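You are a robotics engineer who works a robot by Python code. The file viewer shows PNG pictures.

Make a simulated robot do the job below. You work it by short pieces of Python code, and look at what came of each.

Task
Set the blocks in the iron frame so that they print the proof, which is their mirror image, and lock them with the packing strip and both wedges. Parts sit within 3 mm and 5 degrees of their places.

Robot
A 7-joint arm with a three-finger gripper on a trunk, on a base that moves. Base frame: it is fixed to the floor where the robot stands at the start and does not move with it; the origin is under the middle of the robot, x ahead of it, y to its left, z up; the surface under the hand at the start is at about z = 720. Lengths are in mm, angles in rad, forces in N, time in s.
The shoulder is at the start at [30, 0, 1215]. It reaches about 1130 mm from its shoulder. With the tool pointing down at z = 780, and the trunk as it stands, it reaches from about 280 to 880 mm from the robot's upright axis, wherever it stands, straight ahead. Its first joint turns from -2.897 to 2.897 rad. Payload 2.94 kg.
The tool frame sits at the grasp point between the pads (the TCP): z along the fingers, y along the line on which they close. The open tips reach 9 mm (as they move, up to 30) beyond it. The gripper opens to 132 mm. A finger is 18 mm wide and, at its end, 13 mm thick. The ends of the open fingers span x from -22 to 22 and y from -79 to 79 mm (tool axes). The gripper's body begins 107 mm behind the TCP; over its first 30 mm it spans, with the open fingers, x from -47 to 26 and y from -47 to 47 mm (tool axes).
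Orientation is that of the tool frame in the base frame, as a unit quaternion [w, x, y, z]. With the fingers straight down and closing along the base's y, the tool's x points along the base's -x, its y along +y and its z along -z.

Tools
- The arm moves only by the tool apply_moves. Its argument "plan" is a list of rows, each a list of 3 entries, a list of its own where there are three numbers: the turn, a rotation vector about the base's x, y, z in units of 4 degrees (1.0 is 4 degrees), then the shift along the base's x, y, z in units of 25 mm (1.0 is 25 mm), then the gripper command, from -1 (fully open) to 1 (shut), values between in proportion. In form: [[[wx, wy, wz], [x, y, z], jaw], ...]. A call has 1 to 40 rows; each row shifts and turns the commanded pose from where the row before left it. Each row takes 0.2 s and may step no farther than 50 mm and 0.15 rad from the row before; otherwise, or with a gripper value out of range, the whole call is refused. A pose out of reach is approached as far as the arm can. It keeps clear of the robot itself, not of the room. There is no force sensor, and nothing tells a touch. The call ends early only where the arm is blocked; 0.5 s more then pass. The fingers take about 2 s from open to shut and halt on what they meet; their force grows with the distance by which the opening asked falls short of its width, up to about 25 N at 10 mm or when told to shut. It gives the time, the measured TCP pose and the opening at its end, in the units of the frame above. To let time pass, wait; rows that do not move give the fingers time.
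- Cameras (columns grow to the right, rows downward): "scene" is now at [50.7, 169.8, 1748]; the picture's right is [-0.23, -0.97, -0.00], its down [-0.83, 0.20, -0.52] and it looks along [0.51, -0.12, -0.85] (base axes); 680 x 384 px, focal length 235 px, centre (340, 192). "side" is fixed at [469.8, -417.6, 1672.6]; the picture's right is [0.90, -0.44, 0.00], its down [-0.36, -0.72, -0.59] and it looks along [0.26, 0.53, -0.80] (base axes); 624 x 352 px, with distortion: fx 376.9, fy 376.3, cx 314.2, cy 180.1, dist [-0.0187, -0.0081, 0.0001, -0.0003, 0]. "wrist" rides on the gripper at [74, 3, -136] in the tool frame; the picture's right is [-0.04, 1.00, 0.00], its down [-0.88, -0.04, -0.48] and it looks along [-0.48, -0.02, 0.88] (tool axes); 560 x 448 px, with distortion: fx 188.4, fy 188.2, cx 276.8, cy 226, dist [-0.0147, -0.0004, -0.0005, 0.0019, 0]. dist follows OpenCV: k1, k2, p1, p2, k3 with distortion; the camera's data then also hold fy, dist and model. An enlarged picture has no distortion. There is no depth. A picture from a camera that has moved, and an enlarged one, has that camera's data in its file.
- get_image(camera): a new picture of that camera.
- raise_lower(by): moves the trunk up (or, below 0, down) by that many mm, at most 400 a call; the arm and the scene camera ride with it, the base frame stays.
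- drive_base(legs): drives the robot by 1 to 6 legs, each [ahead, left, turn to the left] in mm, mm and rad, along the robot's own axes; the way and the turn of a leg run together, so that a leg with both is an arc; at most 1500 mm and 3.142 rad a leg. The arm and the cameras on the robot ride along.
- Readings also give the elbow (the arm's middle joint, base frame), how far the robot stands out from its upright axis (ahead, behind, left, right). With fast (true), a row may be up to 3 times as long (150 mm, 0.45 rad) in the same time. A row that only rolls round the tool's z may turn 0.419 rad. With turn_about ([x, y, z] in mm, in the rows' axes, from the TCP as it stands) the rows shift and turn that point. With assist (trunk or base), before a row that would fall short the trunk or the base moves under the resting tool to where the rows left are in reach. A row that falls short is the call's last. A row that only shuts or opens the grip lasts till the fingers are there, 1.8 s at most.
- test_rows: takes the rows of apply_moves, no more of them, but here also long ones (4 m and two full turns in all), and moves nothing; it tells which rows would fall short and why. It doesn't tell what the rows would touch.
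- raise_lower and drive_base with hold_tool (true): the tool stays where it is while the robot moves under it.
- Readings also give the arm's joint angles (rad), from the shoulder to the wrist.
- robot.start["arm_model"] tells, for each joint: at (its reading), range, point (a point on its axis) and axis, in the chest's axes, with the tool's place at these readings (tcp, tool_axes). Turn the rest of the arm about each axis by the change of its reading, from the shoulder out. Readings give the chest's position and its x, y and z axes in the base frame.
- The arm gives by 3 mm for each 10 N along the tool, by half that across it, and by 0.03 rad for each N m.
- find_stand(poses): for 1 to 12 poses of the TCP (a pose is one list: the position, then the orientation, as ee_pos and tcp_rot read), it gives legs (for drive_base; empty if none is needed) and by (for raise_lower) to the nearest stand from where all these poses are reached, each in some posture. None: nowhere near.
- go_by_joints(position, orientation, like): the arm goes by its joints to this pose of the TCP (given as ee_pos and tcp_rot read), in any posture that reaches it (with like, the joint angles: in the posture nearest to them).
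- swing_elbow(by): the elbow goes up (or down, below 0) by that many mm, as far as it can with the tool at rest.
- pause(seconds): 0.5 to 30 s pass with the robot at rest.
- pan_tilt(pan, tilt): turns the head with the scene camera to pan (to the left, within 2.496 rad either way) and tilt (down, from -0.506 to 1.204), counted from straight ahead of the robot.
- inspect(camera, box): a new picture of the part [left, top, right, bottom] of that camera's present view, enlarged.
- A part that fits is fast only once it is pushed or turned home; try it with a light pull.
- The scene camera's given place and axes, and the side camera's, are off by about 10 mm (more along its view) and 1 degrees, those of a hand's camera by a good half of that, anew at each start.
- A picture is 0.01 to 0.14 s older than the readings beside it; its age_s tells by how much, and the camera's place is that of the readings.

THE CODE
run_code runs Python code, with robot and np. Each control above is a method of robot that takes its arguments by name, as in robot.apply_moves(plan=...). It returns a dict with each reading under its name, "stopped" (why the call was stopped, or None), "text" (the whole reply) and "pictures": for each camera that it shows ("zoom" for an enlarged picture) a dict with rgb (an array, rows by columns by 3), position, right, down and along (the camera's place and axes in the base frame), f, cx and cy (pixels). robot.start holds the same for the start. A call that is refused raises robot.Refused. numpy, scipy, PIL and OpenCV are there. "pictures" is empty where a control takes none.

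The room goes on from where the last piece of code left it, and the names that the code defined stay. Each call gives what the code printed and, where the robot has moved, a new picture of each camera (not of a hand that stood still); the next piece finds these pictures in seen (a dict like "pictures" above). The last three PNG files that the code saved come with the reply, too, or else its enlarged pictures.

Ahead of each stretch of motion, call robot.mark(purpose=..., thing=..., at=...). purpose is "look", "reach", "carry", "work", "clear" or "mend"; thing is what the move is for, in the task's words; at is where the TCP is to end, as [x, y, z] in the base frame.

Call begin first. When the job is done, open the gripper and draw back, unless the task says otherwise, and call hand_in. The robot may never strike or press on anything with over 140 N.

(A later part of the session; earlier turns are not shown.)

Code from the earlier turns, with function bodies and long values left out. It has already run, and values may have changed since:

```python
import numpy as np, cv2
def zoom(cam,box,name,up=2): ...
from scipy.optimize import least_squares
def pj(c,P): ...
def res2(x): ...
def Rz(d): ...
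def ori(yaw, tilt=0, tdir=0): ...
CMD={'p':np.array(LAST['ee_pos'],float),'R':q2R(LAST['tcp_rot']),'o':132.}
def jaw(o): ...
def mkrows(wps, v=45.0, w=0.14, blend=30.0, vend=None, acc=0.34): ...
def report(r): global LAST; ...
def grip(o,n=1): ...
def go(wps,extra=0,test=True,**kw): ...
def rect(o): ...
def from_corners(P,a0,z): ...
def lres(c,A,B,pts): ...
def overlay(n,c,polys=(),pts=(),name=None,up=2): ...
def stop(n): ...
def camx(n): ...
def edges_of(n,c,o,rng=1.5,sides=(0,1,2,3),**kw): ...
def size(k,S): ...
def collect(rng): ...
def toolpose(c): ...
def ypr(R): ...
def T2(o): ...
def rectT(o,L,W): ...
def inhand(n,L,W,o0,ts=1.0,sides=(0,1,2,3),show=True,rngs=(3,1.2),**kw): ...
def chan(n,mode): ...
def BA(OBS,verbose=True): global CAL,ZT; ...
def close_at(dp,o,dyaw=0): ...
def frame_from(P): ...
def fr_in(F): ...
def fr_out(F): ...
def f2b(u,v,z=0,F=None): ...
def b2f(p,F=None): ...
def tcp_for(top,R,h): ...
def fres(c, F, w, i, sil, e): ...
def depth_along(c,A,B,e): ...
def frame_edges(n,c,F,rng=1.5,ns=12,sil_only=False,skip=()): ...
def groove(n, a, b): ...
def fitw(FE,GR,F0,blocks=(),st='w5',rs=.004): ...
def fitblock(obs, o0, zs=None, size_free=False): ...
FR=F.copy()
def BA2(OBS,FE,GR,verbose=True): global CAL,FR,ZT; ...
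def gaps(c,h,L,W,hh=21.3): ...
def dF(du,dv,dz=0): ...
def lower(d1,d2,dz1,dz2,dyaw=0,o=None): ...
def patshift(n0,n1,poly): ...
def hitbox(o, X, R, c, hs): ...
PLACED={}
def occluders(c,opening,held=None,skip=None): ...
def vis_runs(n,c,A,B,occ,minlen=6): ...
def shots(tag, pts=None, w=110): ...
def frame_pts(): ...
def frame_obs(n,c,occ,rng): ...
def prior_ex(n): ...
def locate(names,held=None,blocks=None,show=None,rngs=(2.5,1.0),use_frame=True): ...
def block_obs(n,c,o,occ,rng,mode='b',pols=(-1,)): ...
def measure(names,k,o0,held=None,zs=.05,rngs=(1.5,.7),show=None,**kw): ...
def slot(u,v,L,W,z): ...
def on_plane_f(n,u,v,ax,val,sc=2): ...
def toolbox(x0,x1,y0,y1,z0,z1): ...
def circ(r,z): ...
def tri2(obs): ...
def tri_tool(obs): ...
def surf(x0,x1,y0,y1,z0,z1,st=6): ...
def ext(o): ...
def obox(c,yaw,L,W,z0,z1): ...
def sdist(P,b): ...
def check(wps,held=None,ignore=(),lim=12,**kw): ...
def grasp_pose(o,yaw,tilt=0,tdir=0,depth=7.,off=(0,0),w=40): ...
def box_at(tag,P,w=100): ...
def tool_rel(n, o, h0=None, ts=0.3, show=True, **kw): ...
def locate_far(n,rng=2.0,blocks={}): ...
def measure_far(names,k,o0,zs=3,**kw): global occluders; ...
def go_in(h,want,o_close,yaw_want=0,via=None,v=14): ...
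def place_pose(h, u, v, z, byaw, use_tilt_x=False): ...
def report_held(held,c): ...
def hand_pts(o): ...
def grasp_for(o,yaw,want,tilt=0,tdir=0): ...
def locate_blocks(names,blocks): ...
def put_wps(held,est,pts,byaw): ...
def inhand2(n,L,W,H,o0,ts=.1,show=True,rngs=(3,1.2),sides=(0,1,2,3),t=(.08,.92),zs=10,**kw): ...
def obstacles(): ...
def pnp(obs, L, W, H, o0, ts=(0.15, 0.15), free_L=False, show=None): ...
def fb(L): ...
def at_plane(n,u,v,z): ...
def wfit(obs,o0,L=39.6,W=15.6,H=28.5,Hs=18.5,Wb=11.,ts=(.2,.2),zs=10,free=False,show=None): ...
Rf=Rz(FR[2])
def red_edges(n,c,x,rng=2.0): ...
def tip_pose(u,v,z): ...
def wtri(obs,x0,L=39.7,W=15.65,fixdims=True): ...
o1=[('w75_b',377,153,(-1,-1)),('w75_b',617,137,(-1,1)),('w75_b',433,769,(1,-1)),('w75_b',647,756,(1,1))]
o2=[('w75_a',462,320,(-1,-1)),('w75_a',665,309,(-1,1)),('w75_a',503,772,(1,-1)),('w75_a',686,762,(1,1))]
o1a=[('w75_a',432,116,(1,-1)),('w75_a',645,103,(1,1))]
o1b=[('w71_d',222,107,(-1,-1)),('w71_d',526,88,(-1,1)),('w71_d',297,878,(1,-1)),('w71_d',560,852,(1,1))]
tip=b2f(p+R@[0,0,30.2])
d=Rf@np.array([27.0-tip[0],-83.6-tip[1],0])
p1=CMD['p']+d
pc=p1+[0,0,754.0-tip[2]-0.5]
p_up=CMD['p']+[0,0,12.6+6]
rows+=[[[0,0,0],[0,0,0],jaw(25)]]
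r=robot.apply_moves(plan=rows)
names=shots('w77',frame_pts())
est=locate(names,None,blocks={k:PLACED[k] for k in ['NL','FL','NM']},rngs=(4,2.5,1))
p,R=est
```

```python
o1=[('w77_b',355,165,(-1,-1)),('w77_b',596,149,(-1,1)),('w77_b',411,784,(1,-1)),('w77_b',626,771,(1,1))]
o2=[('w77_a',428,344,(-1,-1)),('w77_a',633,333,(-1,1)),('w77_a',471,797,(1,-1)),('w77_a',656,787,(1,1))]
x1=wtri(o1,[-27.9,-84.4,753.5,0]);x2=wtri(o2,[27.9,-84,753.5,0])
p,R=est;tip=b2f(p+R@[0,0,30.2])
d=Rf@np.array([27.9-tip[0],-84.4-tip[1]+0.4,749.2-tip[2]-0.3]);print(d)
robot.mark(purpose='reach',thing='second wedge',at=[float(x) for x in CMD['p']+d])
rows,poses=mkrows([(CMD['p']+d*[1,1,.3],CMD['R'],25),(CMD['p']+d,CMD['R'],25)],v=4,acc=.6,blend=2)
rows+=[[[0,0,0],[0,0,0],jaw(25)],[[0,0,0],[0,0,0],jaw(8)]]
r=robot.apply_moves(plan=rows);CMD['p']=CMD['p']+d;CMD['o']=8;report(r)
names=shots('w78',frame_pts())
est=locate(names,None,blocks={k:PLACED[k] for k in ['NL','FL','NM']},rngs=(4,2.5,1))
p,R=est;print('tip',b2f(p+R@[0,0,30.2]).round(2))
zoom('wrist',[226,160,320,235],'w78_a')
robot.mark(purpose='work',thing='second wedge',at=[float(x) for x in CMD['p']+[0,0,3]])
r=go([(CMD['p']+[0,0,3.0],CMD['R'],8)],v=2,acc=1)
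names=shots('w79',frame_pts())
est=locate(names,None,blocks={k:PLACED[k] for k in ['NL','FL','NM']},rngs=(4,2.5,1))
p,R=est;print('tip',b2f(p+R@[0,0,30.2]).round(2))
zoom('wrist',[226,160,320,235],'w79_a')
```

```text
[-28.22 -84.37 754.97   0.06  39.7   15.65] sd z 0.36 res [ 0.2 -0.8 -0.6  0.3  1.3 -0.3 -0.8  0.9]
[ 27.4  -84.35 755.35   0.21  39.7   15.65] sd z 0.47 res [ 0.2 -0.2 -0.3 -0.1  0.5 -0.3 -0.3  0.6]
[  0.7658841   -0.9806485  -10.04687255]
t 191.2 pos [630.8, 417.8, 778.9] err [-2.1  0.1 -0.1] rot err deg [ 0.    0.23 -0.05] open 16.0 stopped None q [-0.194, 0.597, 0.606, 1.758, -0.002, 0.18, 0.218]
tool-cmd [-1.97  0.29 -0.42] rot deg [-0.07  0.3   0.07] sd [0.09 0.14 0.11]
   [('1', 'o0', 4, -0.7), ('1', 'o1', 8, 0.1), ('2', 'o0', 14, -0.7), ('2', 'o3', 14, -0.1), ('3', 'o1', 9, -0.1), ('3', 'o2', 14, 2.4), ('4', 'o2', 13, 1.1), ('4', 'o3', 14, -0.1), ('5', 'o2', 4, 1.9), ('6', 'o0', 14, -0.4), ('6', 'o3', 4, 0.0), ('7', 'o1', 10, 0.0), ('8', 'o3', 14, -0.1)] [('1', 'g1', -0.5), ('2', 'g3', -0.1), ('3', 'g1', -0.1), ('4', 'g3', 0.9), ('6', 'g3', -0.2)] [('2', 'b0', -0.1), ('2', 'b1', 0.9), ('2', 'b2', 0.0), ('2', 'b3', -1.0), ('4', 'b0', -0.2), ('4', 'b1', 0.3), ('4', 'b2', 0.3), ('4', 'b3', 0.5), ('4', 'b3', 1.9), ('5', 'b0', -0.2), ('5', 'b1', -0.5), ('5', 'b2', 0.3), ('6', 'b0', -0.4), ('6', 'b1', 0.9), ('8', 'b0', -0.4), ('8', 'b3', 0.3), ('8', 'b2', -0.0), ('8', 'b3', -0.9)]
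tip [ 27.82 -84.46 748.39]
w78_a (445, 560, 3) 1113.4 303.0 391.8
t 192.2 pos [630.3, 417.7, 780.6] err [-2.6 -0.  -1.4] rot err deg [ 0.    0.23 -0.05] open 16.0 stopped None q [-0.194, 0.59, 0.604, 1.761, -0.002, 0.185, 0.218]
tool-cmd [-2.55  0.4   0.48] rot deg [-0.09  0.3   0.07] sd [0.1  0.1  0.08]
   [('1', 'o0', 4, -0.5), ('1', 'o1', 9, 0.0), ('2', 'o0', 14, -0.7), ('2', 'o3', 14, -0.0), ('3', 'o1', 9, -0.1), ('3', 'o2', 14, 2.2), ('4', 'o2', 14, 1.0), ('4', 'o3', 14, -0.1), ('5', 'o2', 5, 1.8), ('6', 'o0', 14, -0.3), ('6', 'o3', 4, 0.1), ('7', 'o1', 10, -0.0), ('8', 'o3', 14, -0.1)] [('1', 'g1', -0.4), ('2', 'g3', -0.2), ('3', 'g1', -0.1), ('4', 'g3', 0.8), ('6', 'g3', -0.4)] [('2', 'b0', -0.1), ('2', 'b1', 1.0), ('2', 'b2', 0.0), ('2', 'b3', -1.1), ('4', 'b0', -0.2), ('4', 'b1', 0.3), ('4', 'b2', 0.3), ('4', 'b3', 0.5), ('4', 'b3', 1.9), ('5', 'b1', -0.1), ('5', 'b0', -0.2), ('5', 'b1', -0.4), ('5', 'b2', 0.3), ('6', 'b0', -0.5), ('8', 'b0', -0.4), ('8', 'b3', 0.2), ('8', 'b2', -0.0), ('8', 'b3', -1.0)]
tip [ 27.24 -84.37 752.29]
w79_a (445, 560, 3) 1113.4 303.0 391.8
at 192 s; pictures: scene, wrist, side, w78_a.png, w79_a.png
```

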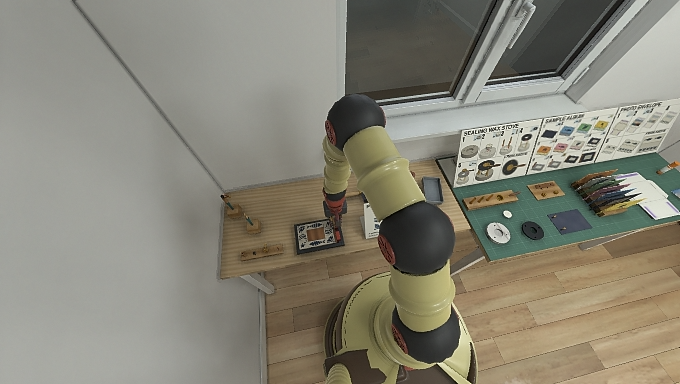

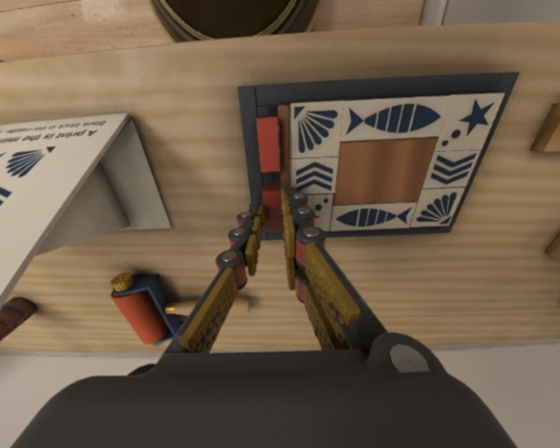

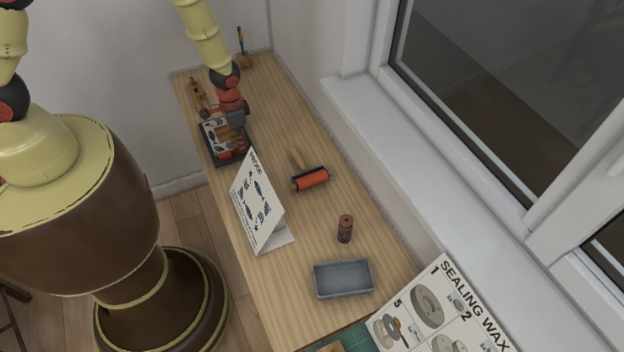

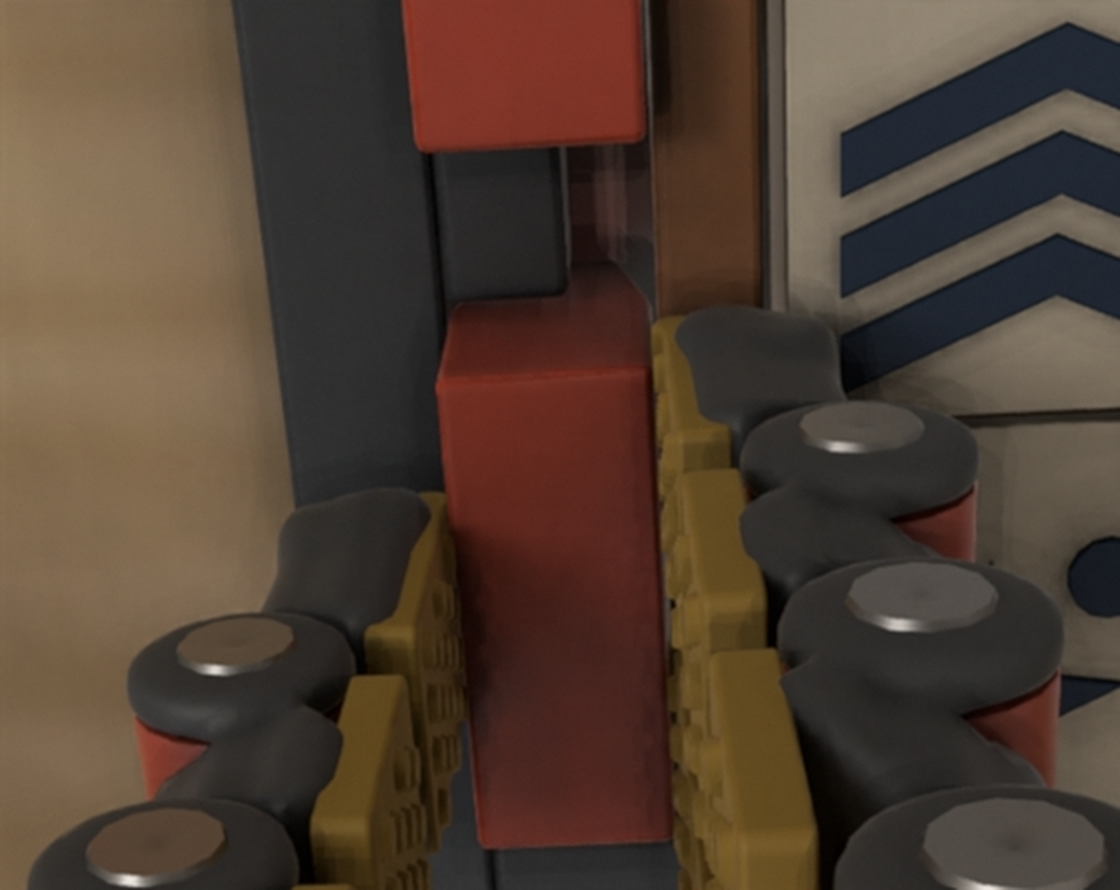

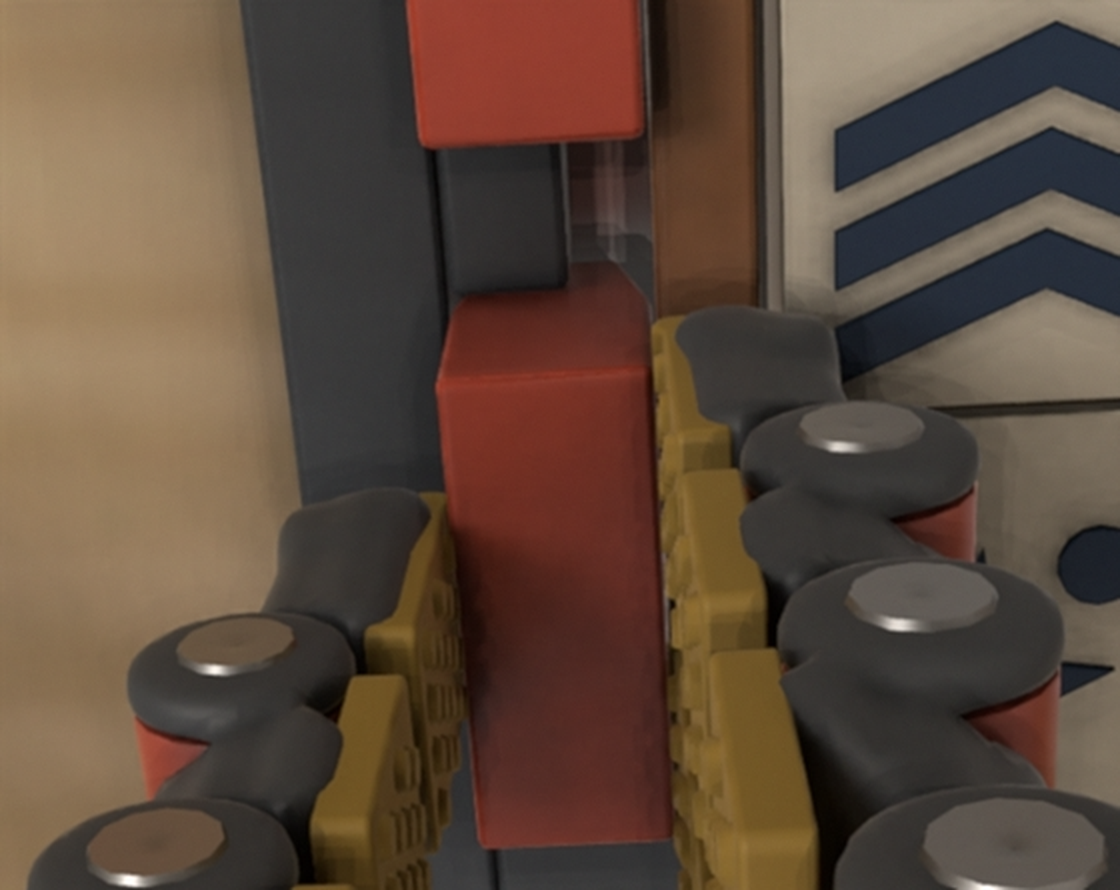

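```python
p_c=CMD['p']+[0.3,0,-3.42]
robot.mark(purpose='work',thing='second wedge',at=[float(x) for x in p_c])
r=go([(p_c-[0,0,7.8],CMD['R'],8)],v=3,acc=.6,extra=2)
names=shots('w80',frame_pts())
est=locate(names,None,blocks={k:PLACED[k] for k in ['NL','FL','NM']},rngs=(4,2.5,1))
p,R=est;print('tip',b2f(p+R@[0,0,30.2]).round(2))
zoom('wrist',[226,160,320,235],'w80_a');zoom('wrist',[253,170,289,199],'w80_b')
```

```text
t 193.6 pos [630.2, 419.5, 778.2] err [-3.   1.8  7.4] rot err deg [0.   0.23 0.07] open 16.0 stopped None q [-0.194, 0.604, 0.606, 1.749, 0.003, 0.185, 0.213]
tool-cmd [-2.38  0.41  7.33] rot deg [-0.01  0.29  0.1 ] sd [0.09 0.14 0.11]
   [('1', 'o0', 4, -0.8), ('1', 'o1', 8, 0.1), ('2', 'o0', 14, -0.7), ('2', 'o3', 14, -0.1), ('3', 'o1', 9, -0.1), ('3', 'o2', 14, 2.4), ('4', 'o2', 14, 1.1), ('4', 'o3', 13, -0.1), ('5', 'o2', 4, 1.8), ('6', 'o0', 14, -0.4), ('6', 'o3', 4, 0.0), ('7', 'o1', 10, 0.0), ('8', 'o3', 14, -0.1)] [('1', 'g1', -0.5), ('2', 'g3', -0.1), ('3', 'g1', -0.1), ('4', 'g3', 0.9), ('6', 'g3', -0.2)] [('2', 'b0', -0.1), ('2', 'b1', 0.9), ('2', 'b2', 0.1), ('2', 'b3', -1.0), ('4', 'b0', -0.1), ('4', 'b1', 0.3), ('4', 'b2', 0.3), ('4', 'b3', 0.5), ('4', 'b3', 2.0), ('5', 'b0', -0.1), ('5', 'b1', -0.6), ('5', 'b2', 0.4), ('6', 'b0', -0.5), ('6', 'b1', 0.8), ('8', 'b0', -0.5), ('8', 'b3', 0.4), ('8', 'b2', 0.0), ('8', 'b3', -0.9)]
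tip [ 27.72 -84.32 747.91]
w80_a (445, 560, 3) 1113.4 303.0 391.8
w80_b (445, 560, 3) 2751.6 365.2 829.7
at 194 s; pictures: scene, wrist, side, w80_a.png, w80_b.png
```

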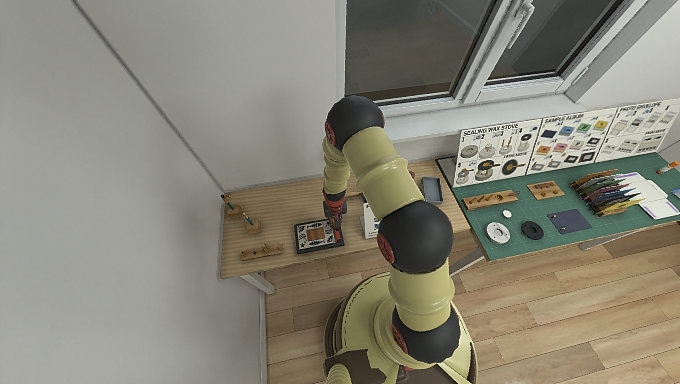

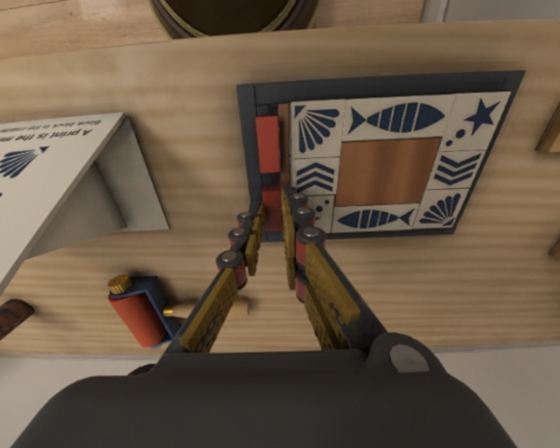

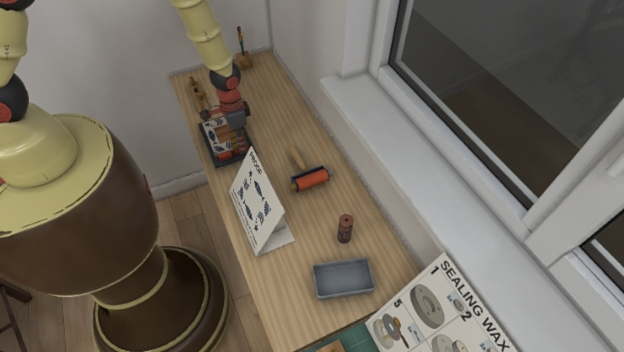

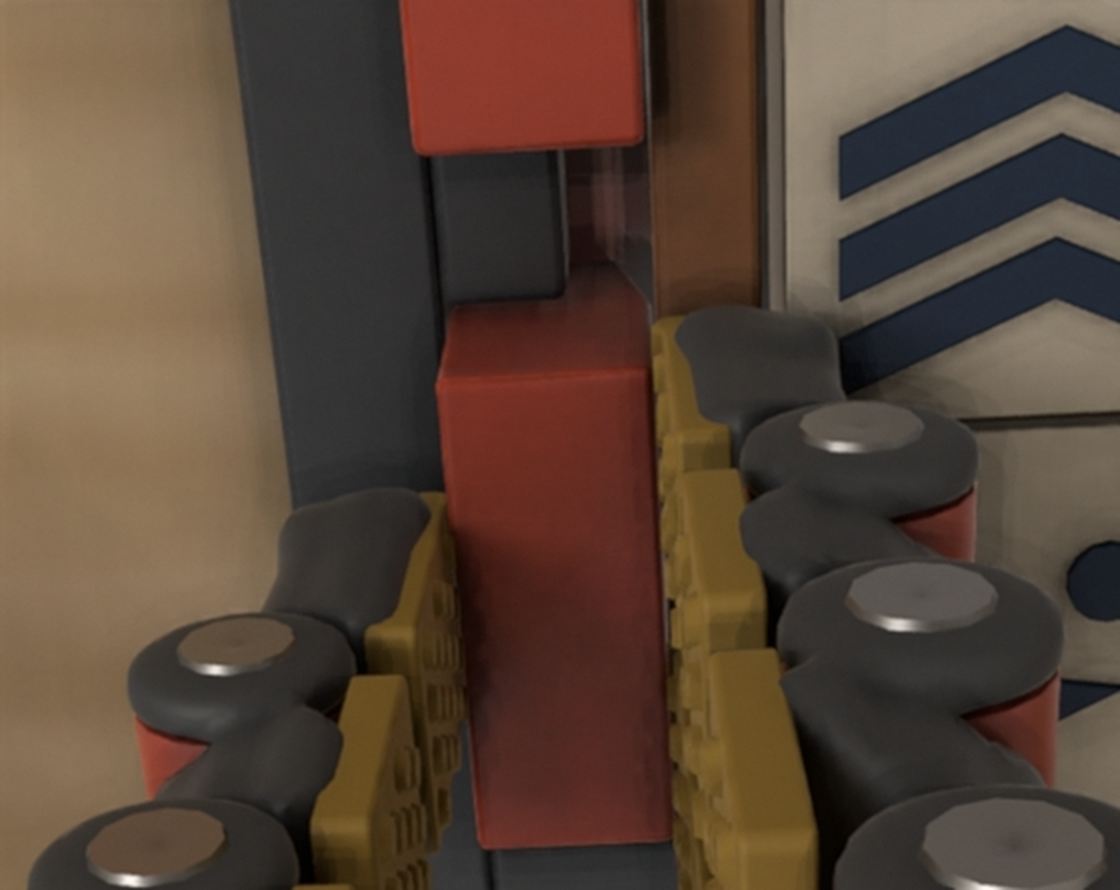

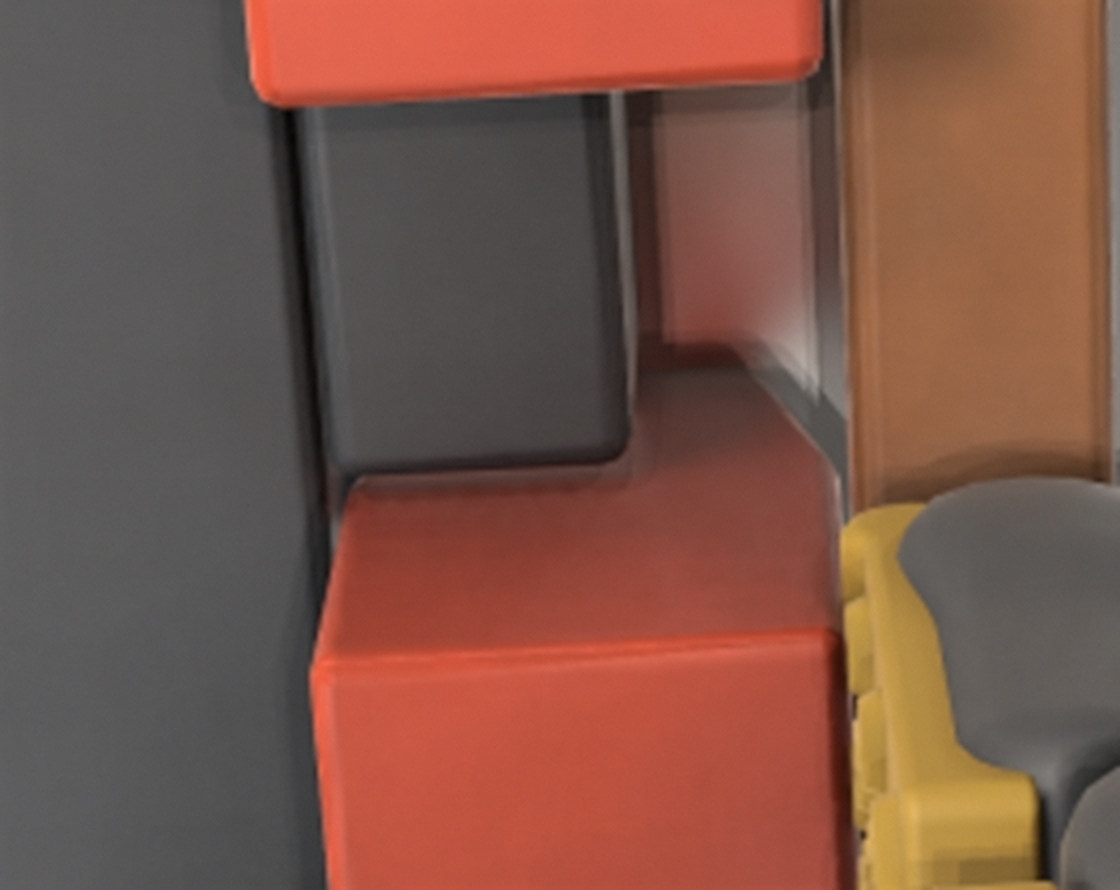

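```python
robot.mark(purpose='work',thing='second wedge',at=[float(x) for x in CMD['p']+[0,0,8.6]])
r=go([(CMD['p']+[0,0,8.6],CMD['R'],8)],v=3,acc=.6,vend=.25)
names=shots('w81',frame_pts())
est=locate(names,None,blocks={k:PLACED[k] for k in ['NL','FL','NM']},rngs=(4,2.5,1))
p,R=est;print('tip',b2f(p+R@[0,0,30.2]).round(2))
zoom('wrist',[226,160,320,235],'w81_a');zoom('wrist',[253,170,289,199],'w81_b')
```

```text
t 195.0 pos [632.1, 418.0, 779.1] err [-1.1  0.3 -0.3] rot err deg [-0.11  0.23  0.07] open 16.0 stopped None q [-0.194, 0.595, 0.606, 1.756, 0.0, 0.185, 0.216]
tool-cmd [-1.63  0.52  0.48] rot deg [-0.1   0.39  0.09] sd [0.09 0.11 0.09]
   [('1', 'o0', 4, -0.5), ('1', 'o1', 8, 0.1), ('2', 'o0', 14, -0.7), ('2', 'o3', 14, -0.0), ('3', 'o1', 9, 0.0), ('3', 'o2', 14, 2.2), ('4', 'o2', 7, 1.3), ('4', 'o3', 14, -0.1), ('6', 'o0', 14, -0.4), ('6', 'o3', 4, 0.1), ('7', 'o1', 10, -0.0), ('8', 'o3', 14, -0.1)] [('1', 'g1', -0.4), ('2', 'g3', -0.1), ('3', 'g1', -0.1), ('4', 'g3', 0.9), ('6', 'g3', -0.3), ('7', 'g1', -0.4)] [('2', 'b0', -0.1), ('2', 'b1', 1.0), ('2', 'b2', -0.0), ('2', 'b3', -1.1), ('4', 'b0', -0.0), ('4', 'b1', 0.5), ('4', 'b2', 0.1), ('4', 'b3', 0.4), ('4', 'b2', 0.3), ('4', 'b3', 1.8), ('5', 'b0', -0.1), ('5', 'b1', -0.4), ('5', 'b2', 0.3), ('6', 'b0', -0.4), ('8', 'b0', -0.4), ('8', 'b2', -0.0), ('8', 'b3', -1.0)]
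tip [ 28.41 -84.24 749.66]
w81_a (445, 560, 3) 1113.4 303.0 391.8
w81_b (445, 560, 3) 2751.6 365.2 829.7
at 195 s; pictures: scene, wrist, side, w81_a.png, w81_b.png
```

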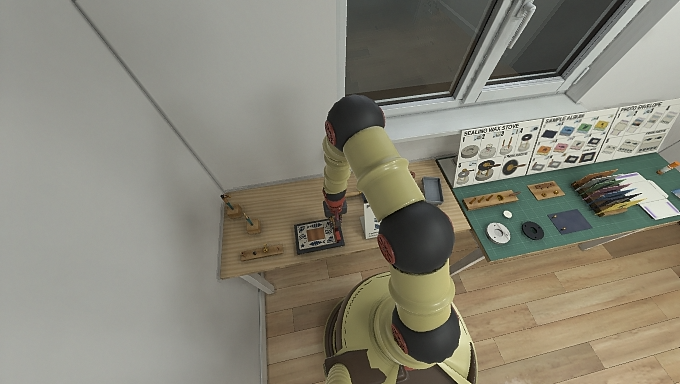

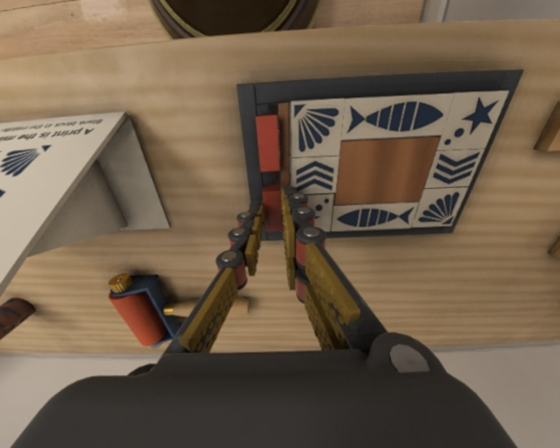

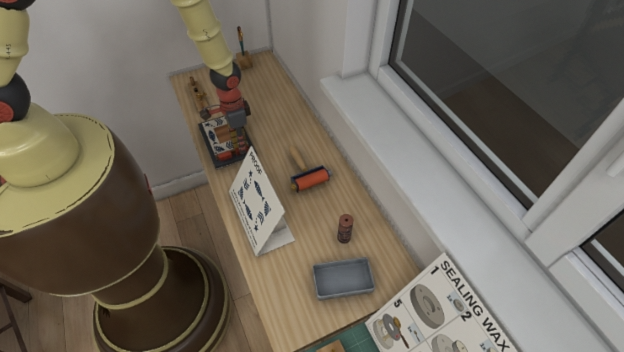

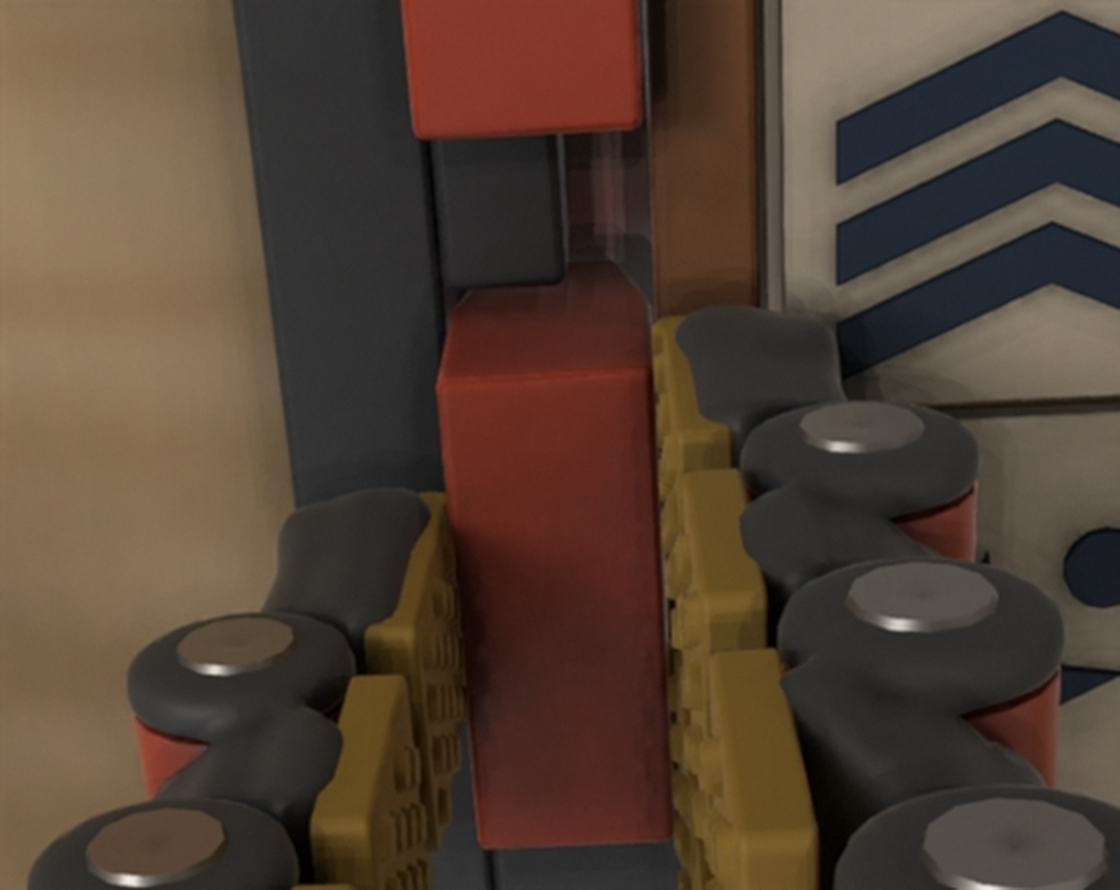

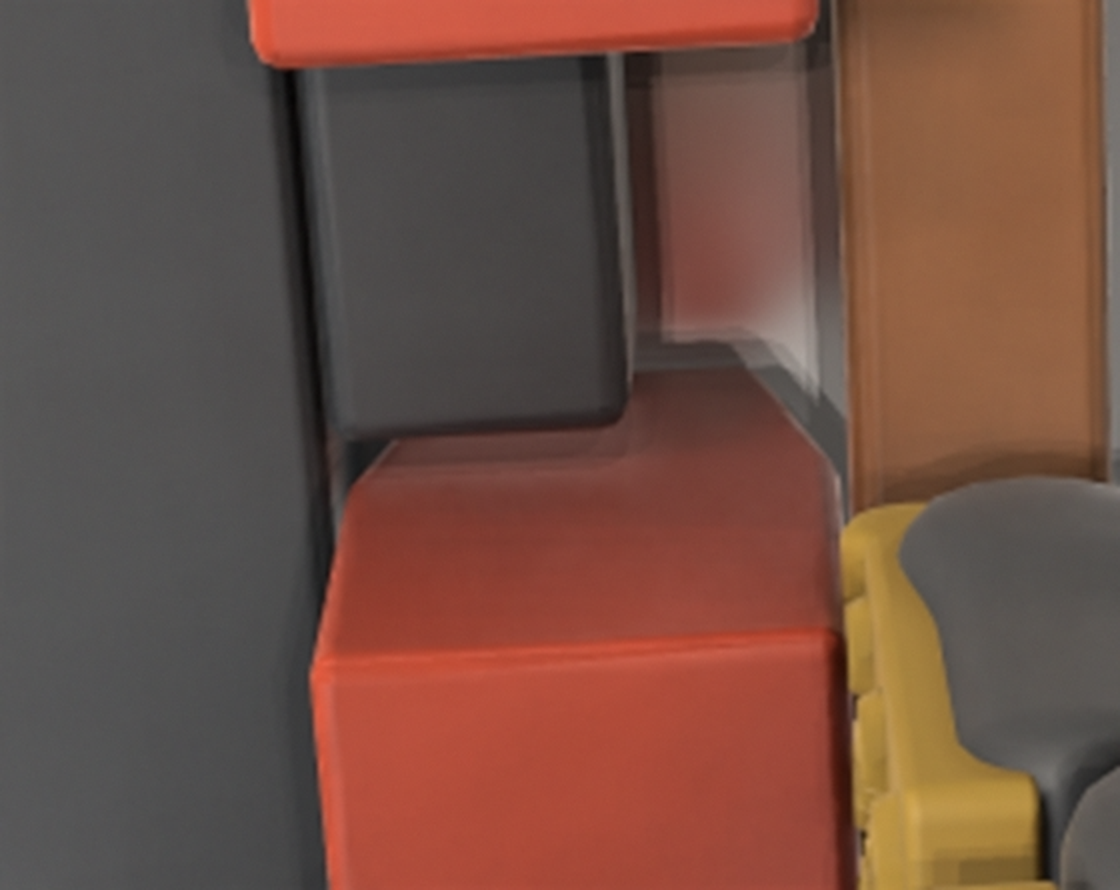

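```python
robot.mark(purpose='work',thing='second wedge',at=[float(x) for x in CMD['p']-[0,0,1.5]])
grip(2)
r=go([(CMD['p']+[-0.3,0,-11.8],CMD['R'],2)],v=3,acc=.6,extra=2)
names=shots('w82',frame_pts())
est=locate(names,None,blocks={k:PLACED[k] for k in ['NL','FL','NM']},rngs=(4,2.5,1))
p,R=est;print('tip',b2f(p+R@[0,0,30.2]).round(2))
zoom('wrist',[226,160,320,235],'w82_a');zoom('wrist',[253,170,289,199],'w82_b')
```

```text
t 195.5 pos [632.0, 418.3, 778.7] err [-1.2  0.6 -0.7] rot err deg [-0.11  0.23  0.07] open 16.0 stopped None q [-0.194, 0.597, 0.606, 1.754, -0.005, 0.185, 0.222]
t 197.0 pos [631.6, 418.5, 777.3] err [-1.3  0.8  9.7] rot err deg [-0.11  0.12  0.18] open 16.0 stopped None q [-0.194, 0.606, 0.606, 1.744, 0.0, 0.188, 0.215]
tool-cmd [-1.68  0.46 10.46] rot deg [-0.05  0.31  0.13] sd [0.09 0.13 0.11]
   [('1', 'o0', 4, -0.7), ('1', 'o1', 8, 0.1), ('2', 'o0', 14, -0.7), ('2', 'o3', 14, -0.0), ('3', 'o1', 9, -0.1), ('3', 'o2', 14, 2.4), ('4', 'o2', 14, 1.1), ('4', 'o3', 14, -0.1), ('5', 'o2', 4, 1.9), ('6', 'o0', 14, -0.4), ('6', 'o3', 4, -0.0), ('7', 'o1', 10, 0.0), ('8', 'o3', 14, -0.1)] [('1', 'g1', -0.5), ('2', 'g3', -0.1), ('3', 'g1', -0.0), ('4', 'g3', 0.9), ('6', 'g3', -0.1)] [('2', 'b0', -0.1), ('2', 'b1', 0.9), ('2', 'b2', 0.0), ('2', 'b3', -1.0), ('4', 'b0', -0.1), ('4', 'b1', 0.2), ('4', 'b2', 0.3), ('4', 'b3', 0.5), ('4', 'b3', 2.0), ('5', 'b0', -0.2), ('5', 'b1', -0.5), ('5', 'b2', 0.4), ('6', 'b0', -0.4), ('6', 'b1', 0.8), ('8', 'b0', -0.5), ('8', 'b3', 0.3), ('8', 'b2', 0.1), ('8', 'b3', -0.9)]
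tip [ 28.11 -84.27 747.85]
w82_a (445, 560, 3) 1113.4 303.0 391.8
w82_b (445, 560, 3) 2751.6 365.2 829.7
at 197 s; pictures: scene, wrist, side, w82_a.png, w82_b.png
```

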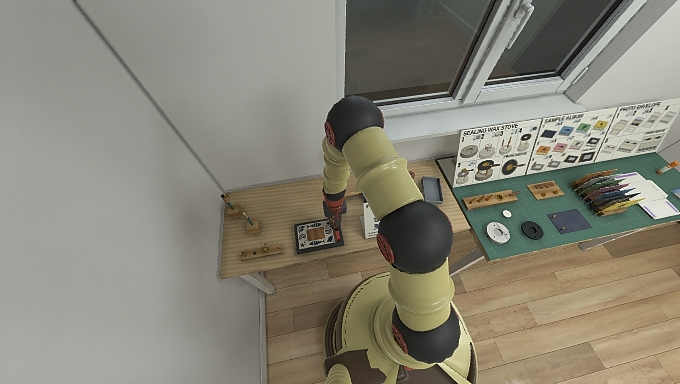

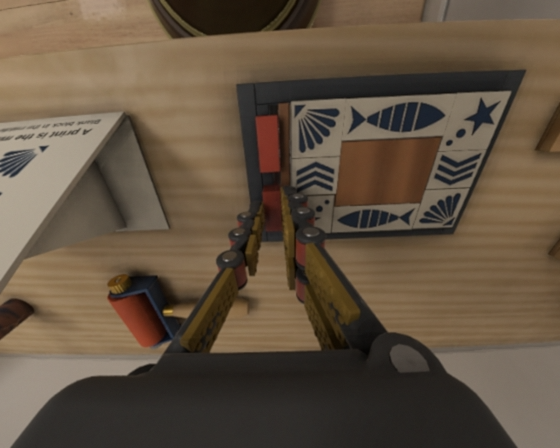

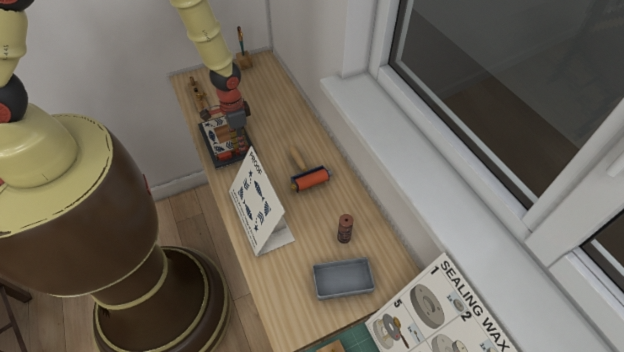

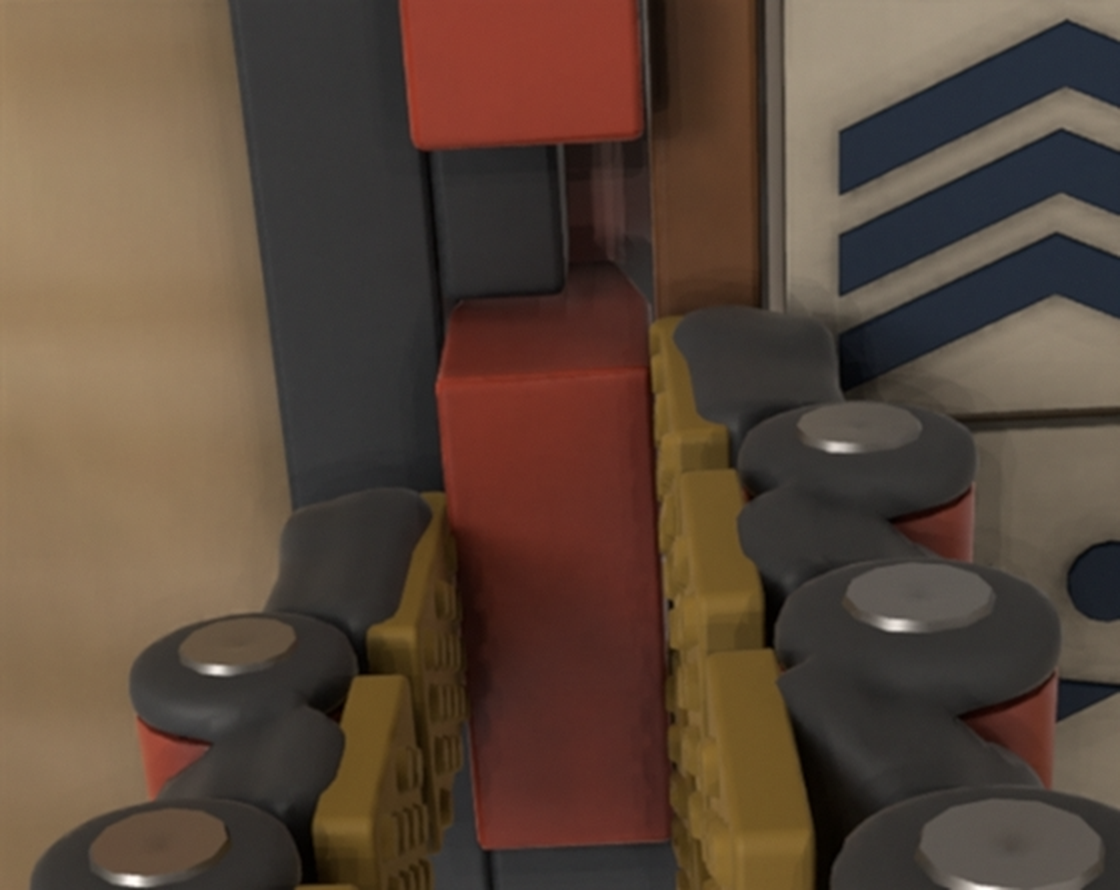

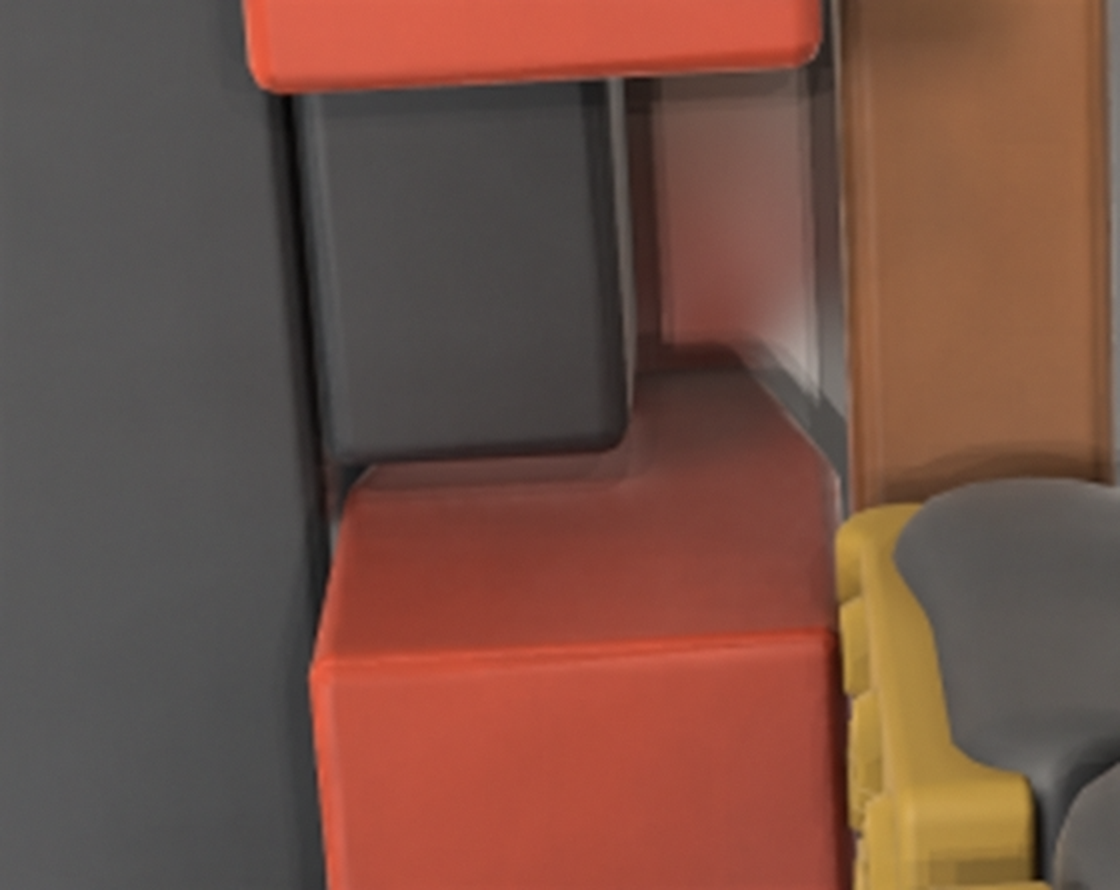

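```python
robot.mark(purpose='work',thing='second wedge',at=[float(x) for x in CMD['p']+[0,0,11.5]])
r=go([(CMD['p']+[0,0,11.5],CMD['R'],2)],v=3.5,acc=.6,vend=.25)
names=shots('w83',frame_pts())
est=locate(names,None,blocks={k:PLACED[k] for k in ['NL','FL','NM']},rngs=(4,2.5,1))
p,R=est;print('tip',b2f(p+R@[0,0,30.2]).round(2))
zoom('wrist',[226,160,320,235],'w83_a');zoom('wrist',[253,170,289,199],'w83_b')
```

```text
t 198.4 pos [630.5, 417.8, 777.6] err [-2.4  0.1 -1.5] rot err deg [-0.23  0.35 -0.05] open 16.0 stopped None q [-0.195, 0.595, 0.609, 1.754, -0.007, 0.183, 0.225]
tool-cmd [-2.47  0.38 -0.5 ] rot deg [-0.12  0.38  0.05] sd [0.09 0.11 0.09]
   [('1', 'o0', 4, -0.5), ('1', 'o1', 8, 0.1), ('2', 'o0', 14, -0.7), ('2', 'o3', 14, 0.0), ('3', 'o1', 9, -0.1), ('3', 'o2', 14, 2.5), ('4', 'o2', 7, 1.4), ('4', 'o3', 14, -0.1), ('6', 'o0', 14, -0.3), ('6', 'o3', 4, 0.0), ('7', 'o1', 10, 0.1), ('8', 'o3', 14, -0.1)] [('1', 'g1', -0.5), ('2', 'g3', -0.1), ('3', 'g1', -0.0), ('4', 'g3', 0.9), ('6', 'g3', -0.2)] [('2', 'b0', -0.1), ('2', 'b1', 1.1), ('2', 'b2', -0.1), ('2', 'b3', -1.1), ('4', 'b0', 0.0), ('4', 'b1', 0.4), ('4', 'b2', 0.1), ('4', 'b3', 0.5), ('4', 'b2', 0.2), ('4', 'b3', 1.8), ('5', 'b0', -0.1), ('5', 'b1', -0.4), ('5', 'b2', 0.2), ('6', 'b0', -0.4), ('8', 'b0', -0.4), ('8', 'b2', -0.0), ('8', 'b3', -1.0)]
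tip [ 27.28 -84.42 748.38]
w83_a (445, 560, 3) 1113.4 303.0 391.8
w83_b (445, 560, 3) 2751.6 365.2 829.7
at 198 s; pictures: scene, wrist, side, w83_a.png, w83_b.png
```

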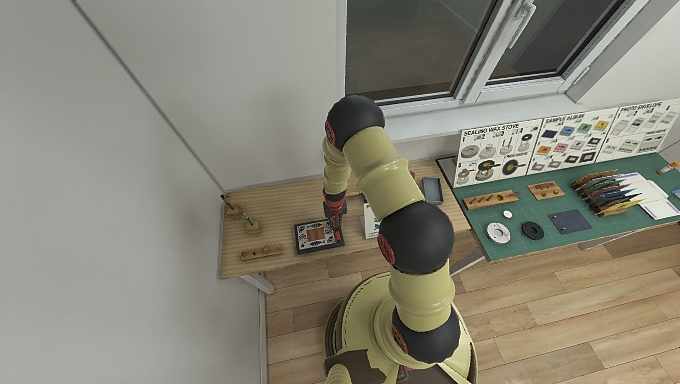

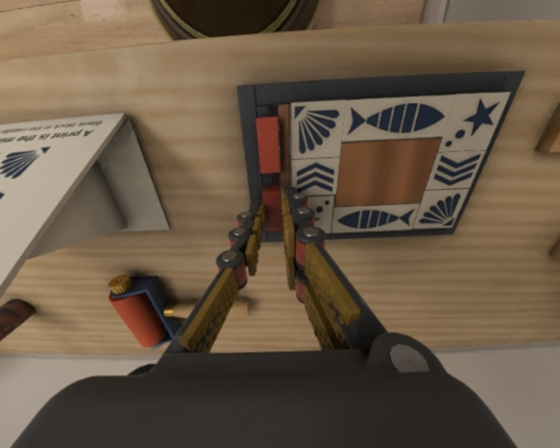

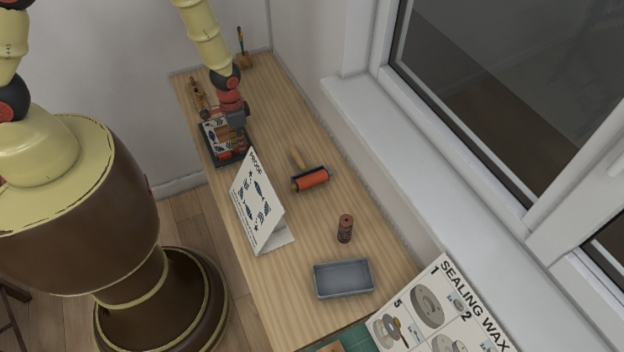

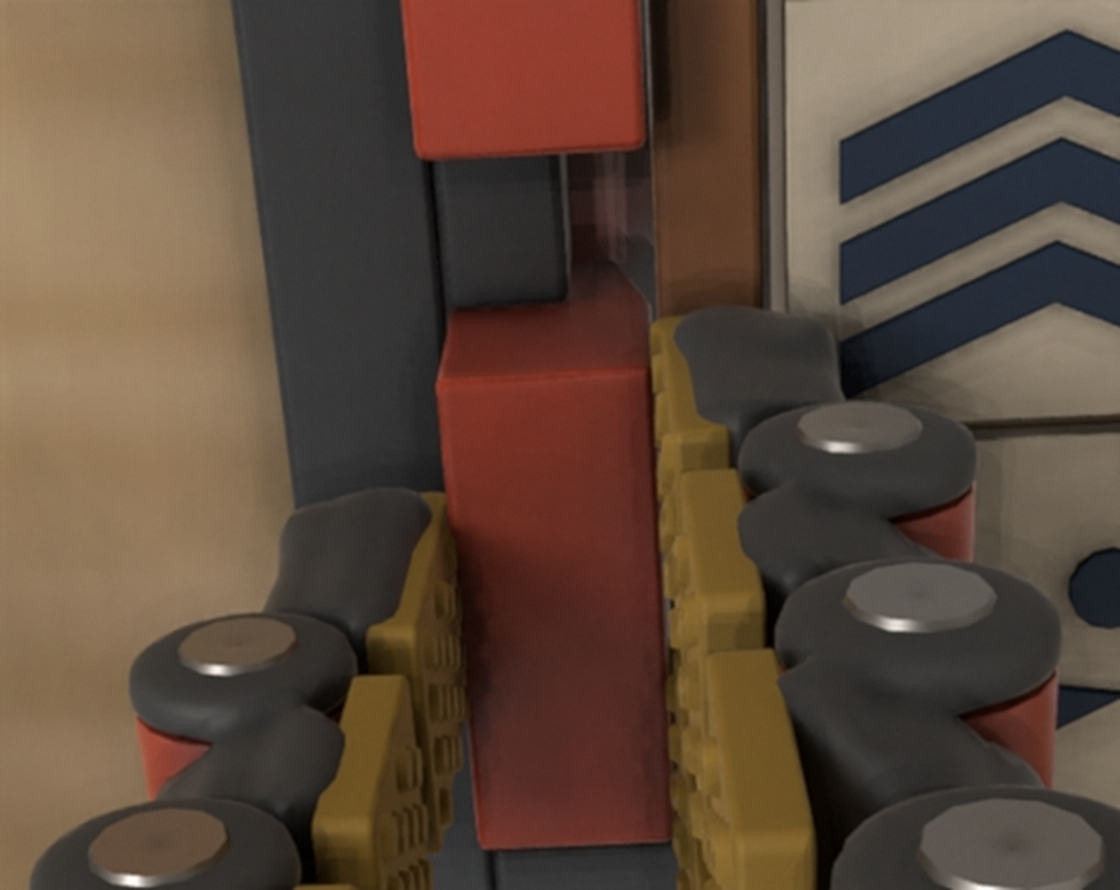

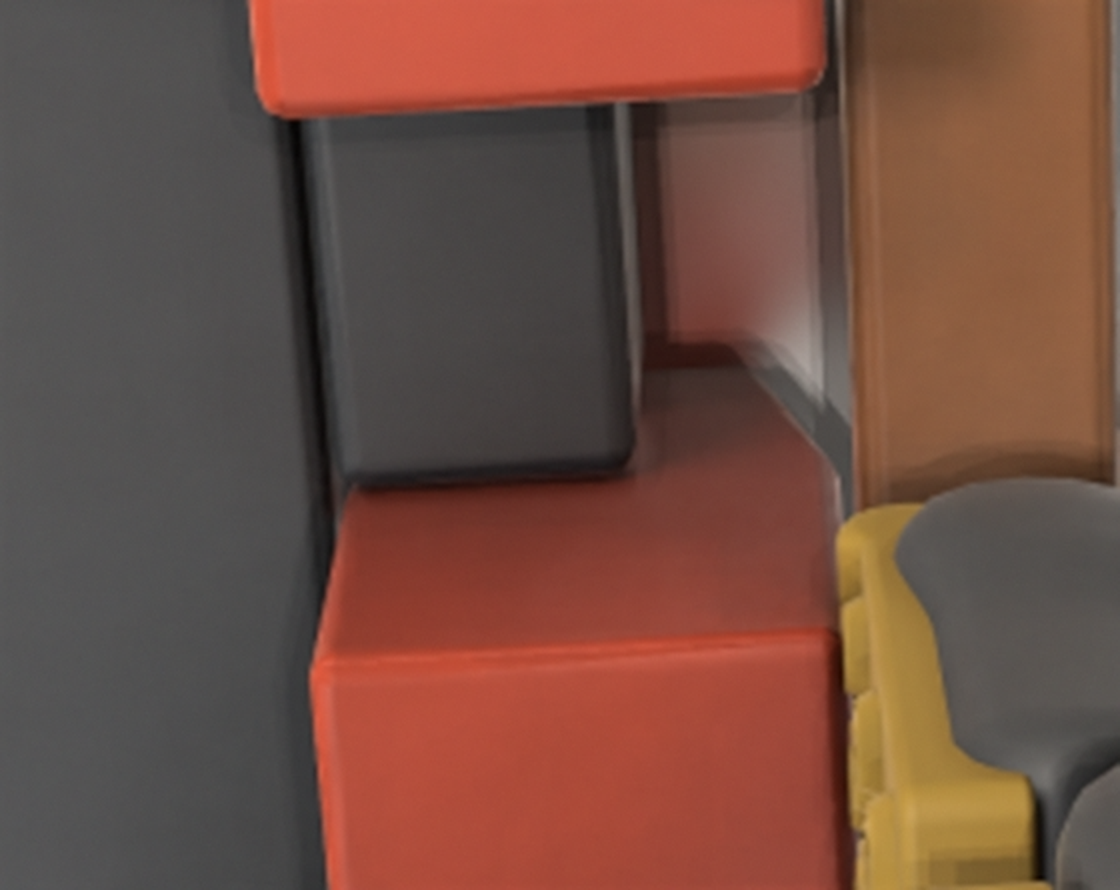

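```python
robot.mark(purpose='mend',thing='second wedge',at=[float(x) for x in CMD['p']+[0,0.7,12]])
d=Rf@np.array([0,0.7,0.2])
rows=[[[0,0,0],(d/25).tolist(),jaw(2)],[[0,0,0],[0,0,0],jaw(23)]]
r=robot.apply_moves(plan=rows);CMD['p']=CMD['p']+d;CMD['o']=23;report(r)
r=go([(CMD['p']+[0,0,11],CMD['R'],23)],v=6,acc=.6)
names=shots('w84',frame_pts())
est=locate(names,None,blocks={k:PLACED[k] for k in ['NL','FL','NM']},rngs=(4,2.5,1))
p,R=est;print('tip',b2f(p+R@[0,0,30.2]).round(2))
zoom('wrist',[226,160,320,235],'w84_a');zoom('wrist',[253,165,289,194],'w84_b')
```

```text
t 199.5 pos [631.2, 419.3, 777.7] err [-1.7  0.9 -1.6] rot err deg [-0.23  0.    0.07] open 23.4 stopped None q [-0.199, 0.592, 0.611, 1.758, -0.03, 0.176, 0.251]
t 200.6 pos [631.0, 418.9, 788.9] err [-1.9  0.5 -1.4] rot err deg [-0.23  0.    0.07] open 23.4 stopped None q [-0.199, 0.571, 0.606, 1.772, -0.028, 0.19, 0.248]
tool-cmd [-2.24  0.48 -0.4 ] rot deg [-0.33  0.03  0.05] sd [0.1  0.09 0.07]
   [('1', 'o0', 6, -0.6), ('1', 'o1', 10, 0.1), ('2', 'o0', 14, -0.5), ('2', 'o3', 14, -0.1), ('3', 'o1', 14, -0.1), ('4', 'o2', 13, 1.1), ('4', 'o3', 14, -0.1), ('5', 'o2', 5, 2.0), ('6', 'o0', 14, -0.3), ('6', 'o3', 4, 0.0), ('7', 'o3', 13, -0.0)] [('1', 'g1', -0.7), ('2', 'g3', -0.2), ('3', 'g1', -0.0), ('4', 'g3', 0.7), ('6', 'g3', -0.3)] [('2', 'b0', -0.3), ('2', 'b1', 1.0), ('2', 'b2', 0.1), ('2', 'b3', -1.2), ('3', 'b1', -0.3), ('4', 'b0', -0.1), ('4', 'b1', 0.5), ('4', 'b2', 0.2), ('4', 'b3', 0.3), ('4', 'b3', 1.6), ('5', 'b0', -0.2), ('5', 'b1', 0.3), ('5', 'b0', -0.1), ('5', 'b1', -0.2), ('5', 'b2', 0.1), ('5', 'b3', 1.5), ('6', 'b0', -0.5), ('6', 'b1', 1.1), ('7', 'b0', -0.4), ('7', 'b3', 0.0), ('7', 'b3', -1.3)]
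tip [ 27.7  -83.71 759.68]
w84_a (445, 560, 3) 1113.4 303.0 391.8
w84_b (445, 560, 3) 2751.6 365.2 903.5
at 201 s; pictures: scene, wrist, side, w84_a.png, w84_b.png
```

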